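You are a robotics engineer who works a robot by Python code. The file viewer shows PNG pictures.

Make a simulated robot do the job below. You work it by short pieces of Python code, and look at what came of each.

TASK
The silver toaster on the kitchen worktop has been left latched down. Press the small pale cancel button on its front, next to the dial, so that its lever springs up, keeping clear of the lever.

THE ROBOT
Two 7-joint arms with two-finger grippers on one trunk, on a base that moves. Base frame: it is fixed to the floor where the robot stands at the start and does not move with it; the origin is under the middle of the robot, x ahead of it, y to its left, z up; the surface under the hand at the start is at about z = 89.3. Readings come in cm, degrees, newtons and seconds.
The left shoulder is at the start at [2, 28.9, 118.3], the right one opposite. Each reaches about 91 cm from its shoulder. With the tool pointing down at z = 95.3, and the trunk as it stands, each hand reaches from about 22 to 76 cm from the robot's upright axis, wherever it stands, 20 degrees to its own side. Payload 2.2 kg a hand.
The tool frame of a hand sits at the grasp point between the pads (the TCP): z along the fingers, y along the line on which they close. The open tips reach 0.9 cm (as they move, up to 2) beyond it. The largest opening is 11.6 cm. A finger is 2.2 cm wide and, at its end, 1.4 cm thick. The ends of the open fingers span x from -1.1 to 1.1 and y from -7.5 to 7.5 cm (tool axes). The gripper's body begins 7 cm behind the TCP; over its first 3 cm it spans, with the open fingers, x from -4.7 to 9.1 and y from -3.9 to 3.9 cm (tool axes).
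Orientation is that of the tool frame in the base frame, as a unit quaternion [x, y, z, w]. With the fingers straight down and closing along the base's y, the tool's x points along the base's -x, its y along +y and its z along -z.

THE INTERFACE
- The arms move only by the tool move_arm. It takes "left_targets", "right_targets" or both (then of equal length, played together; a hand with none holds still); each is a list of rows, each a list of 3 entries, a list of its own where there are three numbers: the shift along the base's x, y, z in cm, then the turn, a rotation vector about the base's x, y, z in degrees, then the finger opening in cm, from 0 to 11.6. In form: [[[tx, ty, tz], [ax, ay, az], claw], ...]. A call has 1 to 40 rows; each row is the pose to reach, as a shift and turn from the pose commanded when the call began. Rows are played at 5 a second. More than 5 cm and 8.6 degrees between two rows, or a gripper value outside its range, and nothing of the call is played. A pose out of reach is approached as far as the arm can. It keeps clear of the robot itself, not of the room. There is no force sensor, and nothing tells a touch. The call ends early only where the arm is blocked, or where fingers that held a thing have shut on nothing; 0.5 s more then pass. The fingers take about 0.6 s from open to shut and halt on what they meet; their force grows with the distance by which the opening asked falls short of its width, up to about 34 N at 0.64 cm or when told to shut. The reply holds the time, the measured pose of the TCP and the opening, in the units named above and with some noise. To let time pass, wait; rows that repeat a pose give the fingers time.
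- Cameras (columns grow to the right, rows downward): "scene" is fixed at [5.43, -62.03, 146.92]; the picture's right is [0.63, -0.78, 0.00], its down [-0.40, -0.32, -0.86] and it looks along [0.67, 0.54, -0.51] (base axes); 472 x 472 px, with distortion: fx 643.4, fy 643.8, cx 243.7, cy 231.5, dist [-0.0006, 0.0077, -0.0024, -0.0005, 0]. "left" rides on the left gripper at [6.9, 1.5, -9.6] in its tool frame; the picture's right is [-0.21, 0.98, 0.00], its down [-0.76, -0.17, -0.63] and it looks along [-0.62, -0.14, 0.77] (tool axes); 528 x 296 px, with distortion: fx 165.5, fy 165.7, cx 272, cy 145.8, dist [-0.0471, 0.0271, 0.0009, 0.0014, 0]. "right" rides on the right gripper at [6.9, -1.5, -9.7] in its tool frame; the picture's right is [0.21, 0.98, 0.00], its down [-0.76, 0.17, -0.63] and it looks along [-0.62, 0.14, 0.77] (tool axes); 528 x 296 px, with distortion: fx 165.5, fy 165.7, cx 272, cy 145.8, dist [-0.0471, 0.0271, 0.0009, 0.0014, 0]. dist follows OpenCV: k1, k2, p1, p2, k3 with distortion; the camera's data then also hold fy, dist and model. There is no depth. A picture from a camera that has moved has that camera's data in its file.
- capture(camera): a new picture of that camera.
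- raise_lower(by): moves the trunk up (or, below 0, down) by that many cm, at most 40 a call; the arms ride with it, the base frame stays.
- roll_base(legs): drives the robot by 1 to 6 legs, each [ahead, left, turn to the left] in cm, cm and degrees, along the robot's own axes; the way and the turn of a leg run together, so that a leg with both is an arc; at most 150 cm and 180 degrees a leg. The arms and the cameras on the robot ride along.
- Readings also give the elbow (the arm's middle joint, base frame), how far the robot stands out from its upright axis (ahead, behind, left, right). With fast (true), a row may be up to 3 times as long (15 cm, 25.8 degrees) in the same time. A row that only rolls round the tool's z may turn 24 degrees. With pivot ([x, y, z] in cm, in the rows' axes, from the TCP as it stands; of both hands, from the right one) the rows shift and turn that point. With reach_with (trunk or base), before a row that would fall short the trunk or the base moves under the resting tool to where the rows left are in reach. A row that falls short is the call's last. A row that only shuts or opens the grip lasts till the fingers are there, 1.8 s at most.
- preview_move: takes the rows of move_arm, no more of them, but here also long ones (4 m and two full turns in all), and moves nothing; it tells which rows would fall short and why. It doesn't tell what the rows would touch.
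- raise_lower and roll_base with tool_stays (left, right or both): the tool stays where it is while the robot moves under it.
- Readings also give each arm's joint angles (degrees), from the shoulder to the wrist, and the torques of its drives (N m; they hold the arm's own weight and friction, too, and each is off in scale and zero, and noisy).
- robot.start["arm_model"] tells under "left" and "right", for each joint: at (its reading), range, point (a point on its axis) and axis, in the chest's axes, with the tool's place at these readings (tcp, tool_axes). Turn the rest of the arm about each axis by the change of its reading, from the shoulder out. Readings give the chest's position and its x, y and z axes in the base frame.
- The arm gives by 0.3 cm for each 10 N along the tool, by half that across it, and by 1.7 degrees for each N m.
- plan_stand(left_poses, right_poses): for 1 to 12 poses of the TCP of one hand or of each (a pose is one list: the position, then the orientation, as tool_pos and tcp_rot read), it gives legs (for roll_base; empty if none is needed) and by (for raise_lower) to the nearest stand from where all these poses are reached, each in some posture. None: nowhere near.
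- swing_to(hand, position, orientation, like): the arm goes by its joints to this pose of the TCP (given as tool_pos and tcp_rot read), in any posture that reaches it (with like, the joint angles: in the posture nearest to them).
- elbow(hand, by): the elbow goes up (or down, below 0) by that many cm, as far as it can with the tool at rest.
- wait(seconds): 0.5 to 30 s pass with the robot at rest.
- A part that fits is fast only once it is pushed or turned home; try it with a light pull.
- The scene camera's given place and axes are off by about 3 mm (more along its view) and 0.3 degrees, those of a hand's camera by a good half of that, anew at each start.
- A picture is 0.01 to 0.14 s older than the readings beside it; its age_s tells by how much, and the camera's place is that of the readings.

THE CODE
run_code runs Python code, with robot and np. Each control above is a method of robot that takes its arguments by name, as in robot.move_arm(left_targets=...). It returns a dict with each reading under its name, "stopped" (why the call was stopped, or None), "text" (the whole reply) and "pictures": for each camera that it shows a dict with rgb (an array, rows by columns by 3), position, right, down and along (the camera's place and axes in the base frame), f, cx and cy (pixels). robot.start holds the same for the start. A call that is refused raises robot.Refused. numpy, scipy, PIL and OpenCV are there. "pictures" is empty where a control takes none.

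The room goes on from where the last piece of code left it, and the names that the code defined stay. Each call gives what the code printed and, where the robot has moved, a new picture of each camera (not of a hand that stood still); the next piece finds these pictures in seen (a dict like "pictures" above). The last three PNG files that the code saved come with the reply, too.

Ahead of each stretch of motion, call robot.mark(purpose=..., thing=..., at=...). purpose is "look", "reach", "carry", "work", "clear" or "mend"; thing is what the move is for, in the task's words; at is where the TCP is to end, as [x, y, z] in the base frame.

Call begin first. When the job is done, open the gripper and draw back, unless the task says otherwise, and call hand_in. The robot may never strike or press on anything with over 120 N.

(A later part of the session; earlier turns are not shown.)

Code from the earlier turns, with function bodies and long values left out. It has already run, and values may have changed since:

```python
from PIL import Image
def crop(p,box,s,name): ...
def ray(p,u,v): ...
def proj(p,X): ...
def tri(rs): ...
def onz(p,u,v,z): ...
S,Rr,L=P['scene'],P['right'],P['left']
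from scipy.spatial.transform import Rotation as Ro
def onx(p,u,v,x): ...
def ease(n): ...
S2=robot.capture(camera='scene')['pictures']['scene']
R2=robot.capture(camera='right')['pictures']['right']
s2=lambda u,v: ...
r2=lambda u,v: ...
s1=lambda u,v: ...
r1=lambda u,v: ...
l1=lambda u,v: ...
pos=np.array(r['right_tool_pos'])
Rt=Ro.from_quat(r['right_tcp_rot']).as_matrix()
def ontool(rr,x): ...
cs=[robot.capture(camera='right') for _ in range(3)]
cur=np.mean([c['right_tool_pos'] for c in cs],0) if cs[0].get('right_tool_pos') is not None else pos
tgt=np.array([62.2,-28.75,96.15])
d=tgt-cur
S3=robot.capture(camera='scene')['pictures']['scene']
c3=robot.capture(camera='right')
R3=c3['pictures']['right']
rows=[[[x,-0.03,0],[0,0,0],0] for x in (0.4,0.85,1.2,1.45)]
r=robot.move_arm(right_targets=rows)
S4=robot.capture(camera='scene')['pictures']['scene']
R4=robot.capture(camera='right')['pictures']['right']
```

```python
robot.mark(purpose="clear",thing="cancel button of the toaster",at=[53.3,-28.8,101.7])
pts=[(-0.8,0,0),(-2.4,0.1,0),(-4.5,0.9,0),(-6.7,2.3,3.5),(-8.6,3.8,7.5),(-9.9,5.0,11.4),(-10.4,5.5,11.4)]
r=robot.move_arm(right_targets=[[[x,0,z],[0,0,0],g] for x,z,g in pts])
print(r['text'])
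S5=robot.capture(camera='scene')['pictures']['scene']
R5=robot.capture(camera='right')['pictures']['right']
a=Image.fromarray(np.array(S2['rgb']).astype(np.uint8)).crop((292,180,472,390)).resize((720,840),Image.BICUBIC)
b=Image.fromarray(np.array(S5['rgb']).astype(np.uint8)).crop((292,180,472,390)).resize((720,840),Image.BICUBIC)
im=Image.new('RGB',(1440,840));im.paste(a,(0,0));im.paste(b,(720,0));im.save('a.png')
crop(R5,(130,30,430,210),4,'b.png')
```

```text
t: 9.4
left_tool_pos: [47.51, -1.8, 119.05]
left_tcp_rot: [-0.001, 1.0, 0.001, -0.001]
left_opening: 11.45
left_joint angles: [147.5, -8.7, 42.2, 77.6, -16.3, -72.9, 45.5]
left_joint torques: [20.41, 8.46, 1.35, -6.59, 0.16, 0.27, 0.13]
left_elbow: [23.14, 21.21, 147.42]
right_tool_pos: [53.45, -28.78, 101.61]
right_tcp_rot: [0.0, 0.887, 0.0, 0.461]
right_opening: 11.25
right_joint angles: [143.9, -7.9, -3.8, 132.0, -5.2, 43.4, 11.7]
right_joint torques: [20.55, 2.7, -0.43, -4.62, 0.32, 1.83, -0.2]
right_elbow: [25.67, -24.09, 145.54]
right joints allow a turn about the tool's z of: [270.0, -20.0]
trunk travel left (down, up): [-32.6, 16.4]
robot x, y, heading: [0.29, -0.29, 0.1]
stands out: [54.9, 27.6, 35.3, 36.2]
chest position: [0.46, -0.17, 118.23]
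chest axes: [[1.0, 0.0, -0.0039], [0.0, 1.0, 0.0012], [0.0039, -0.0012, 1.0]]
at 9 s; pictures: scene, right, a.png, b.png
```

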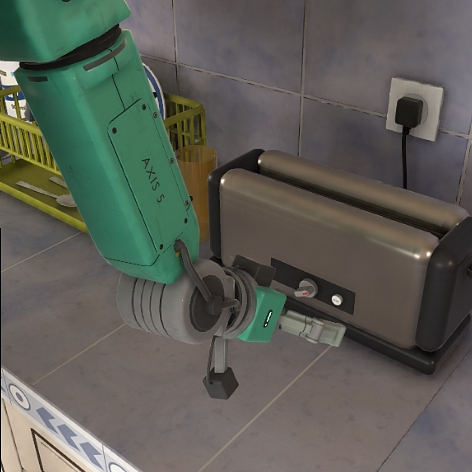

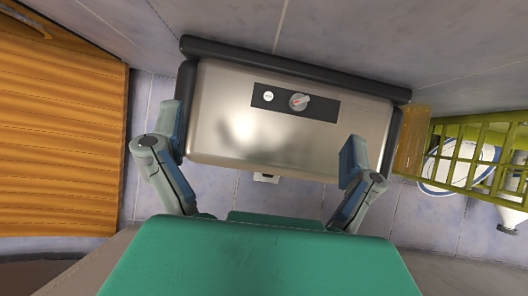

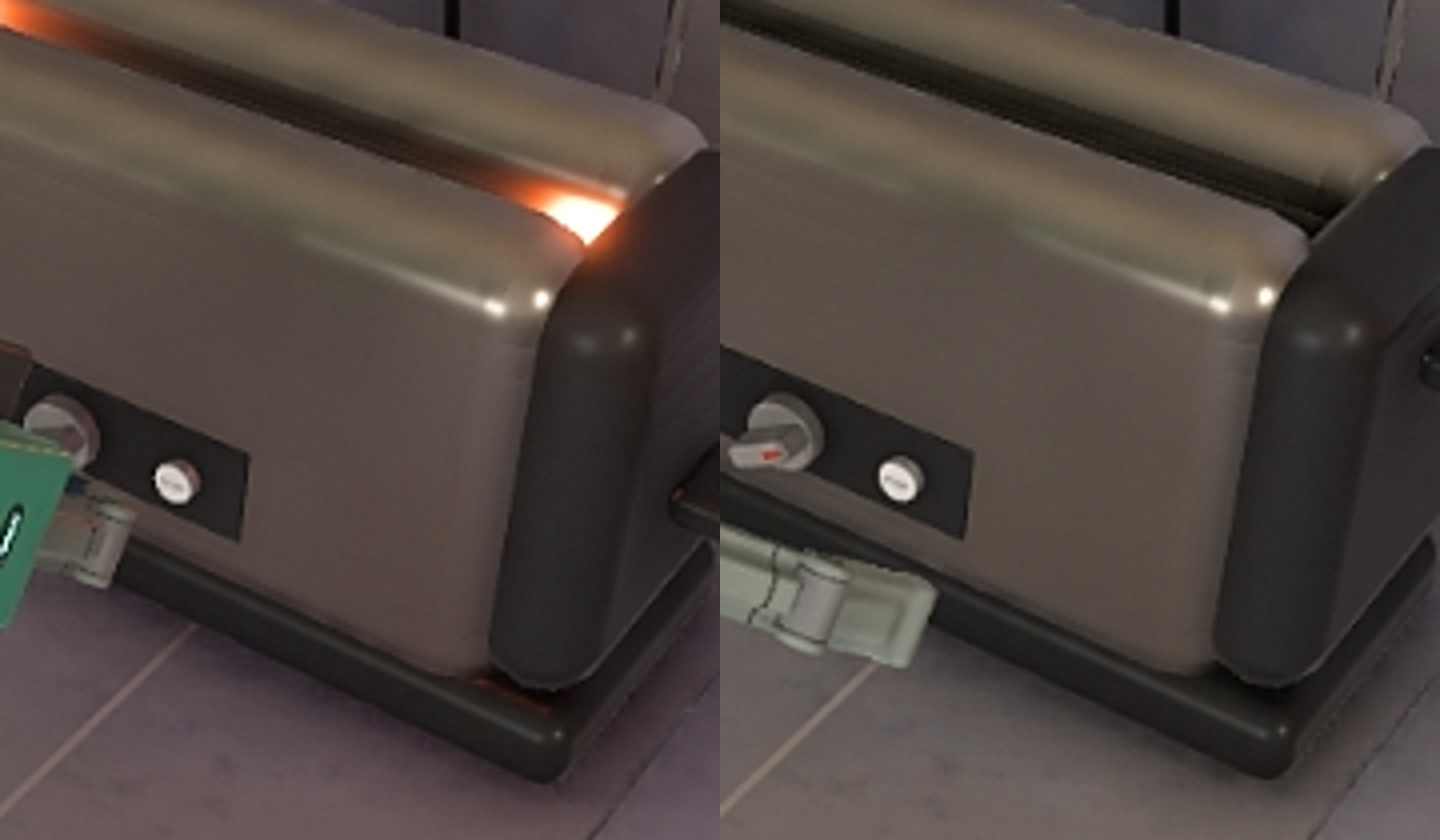

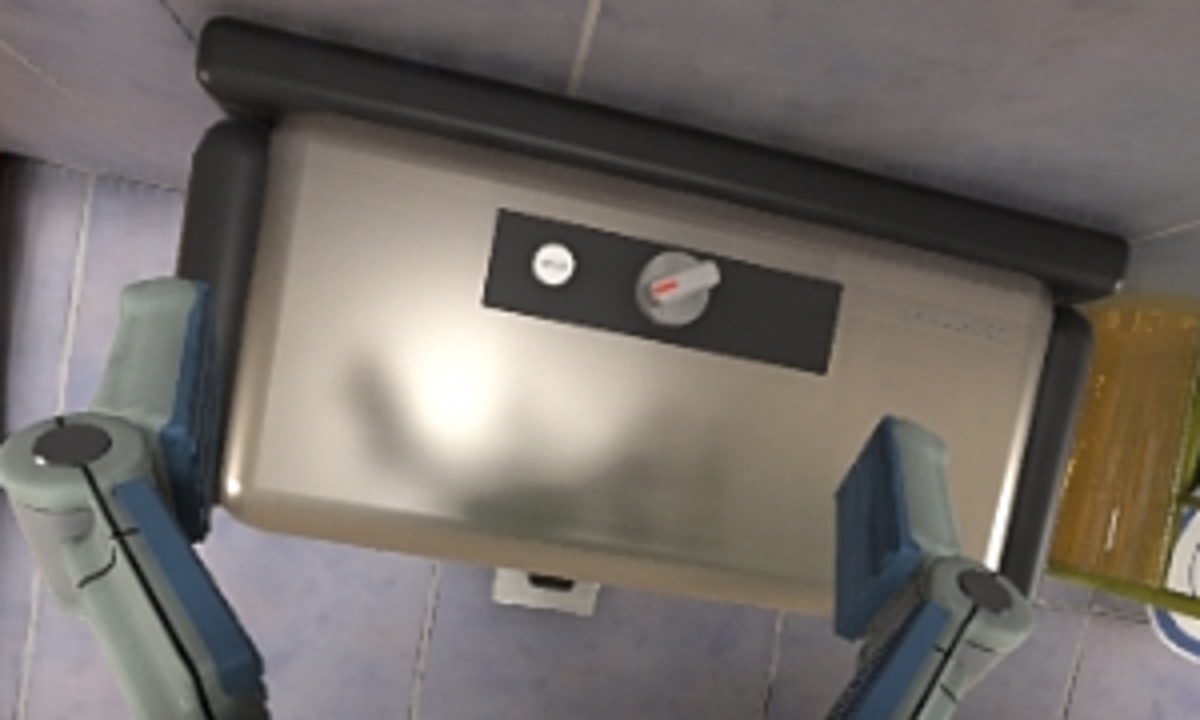

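Request:
hand_in()

```text
Handed in.
```

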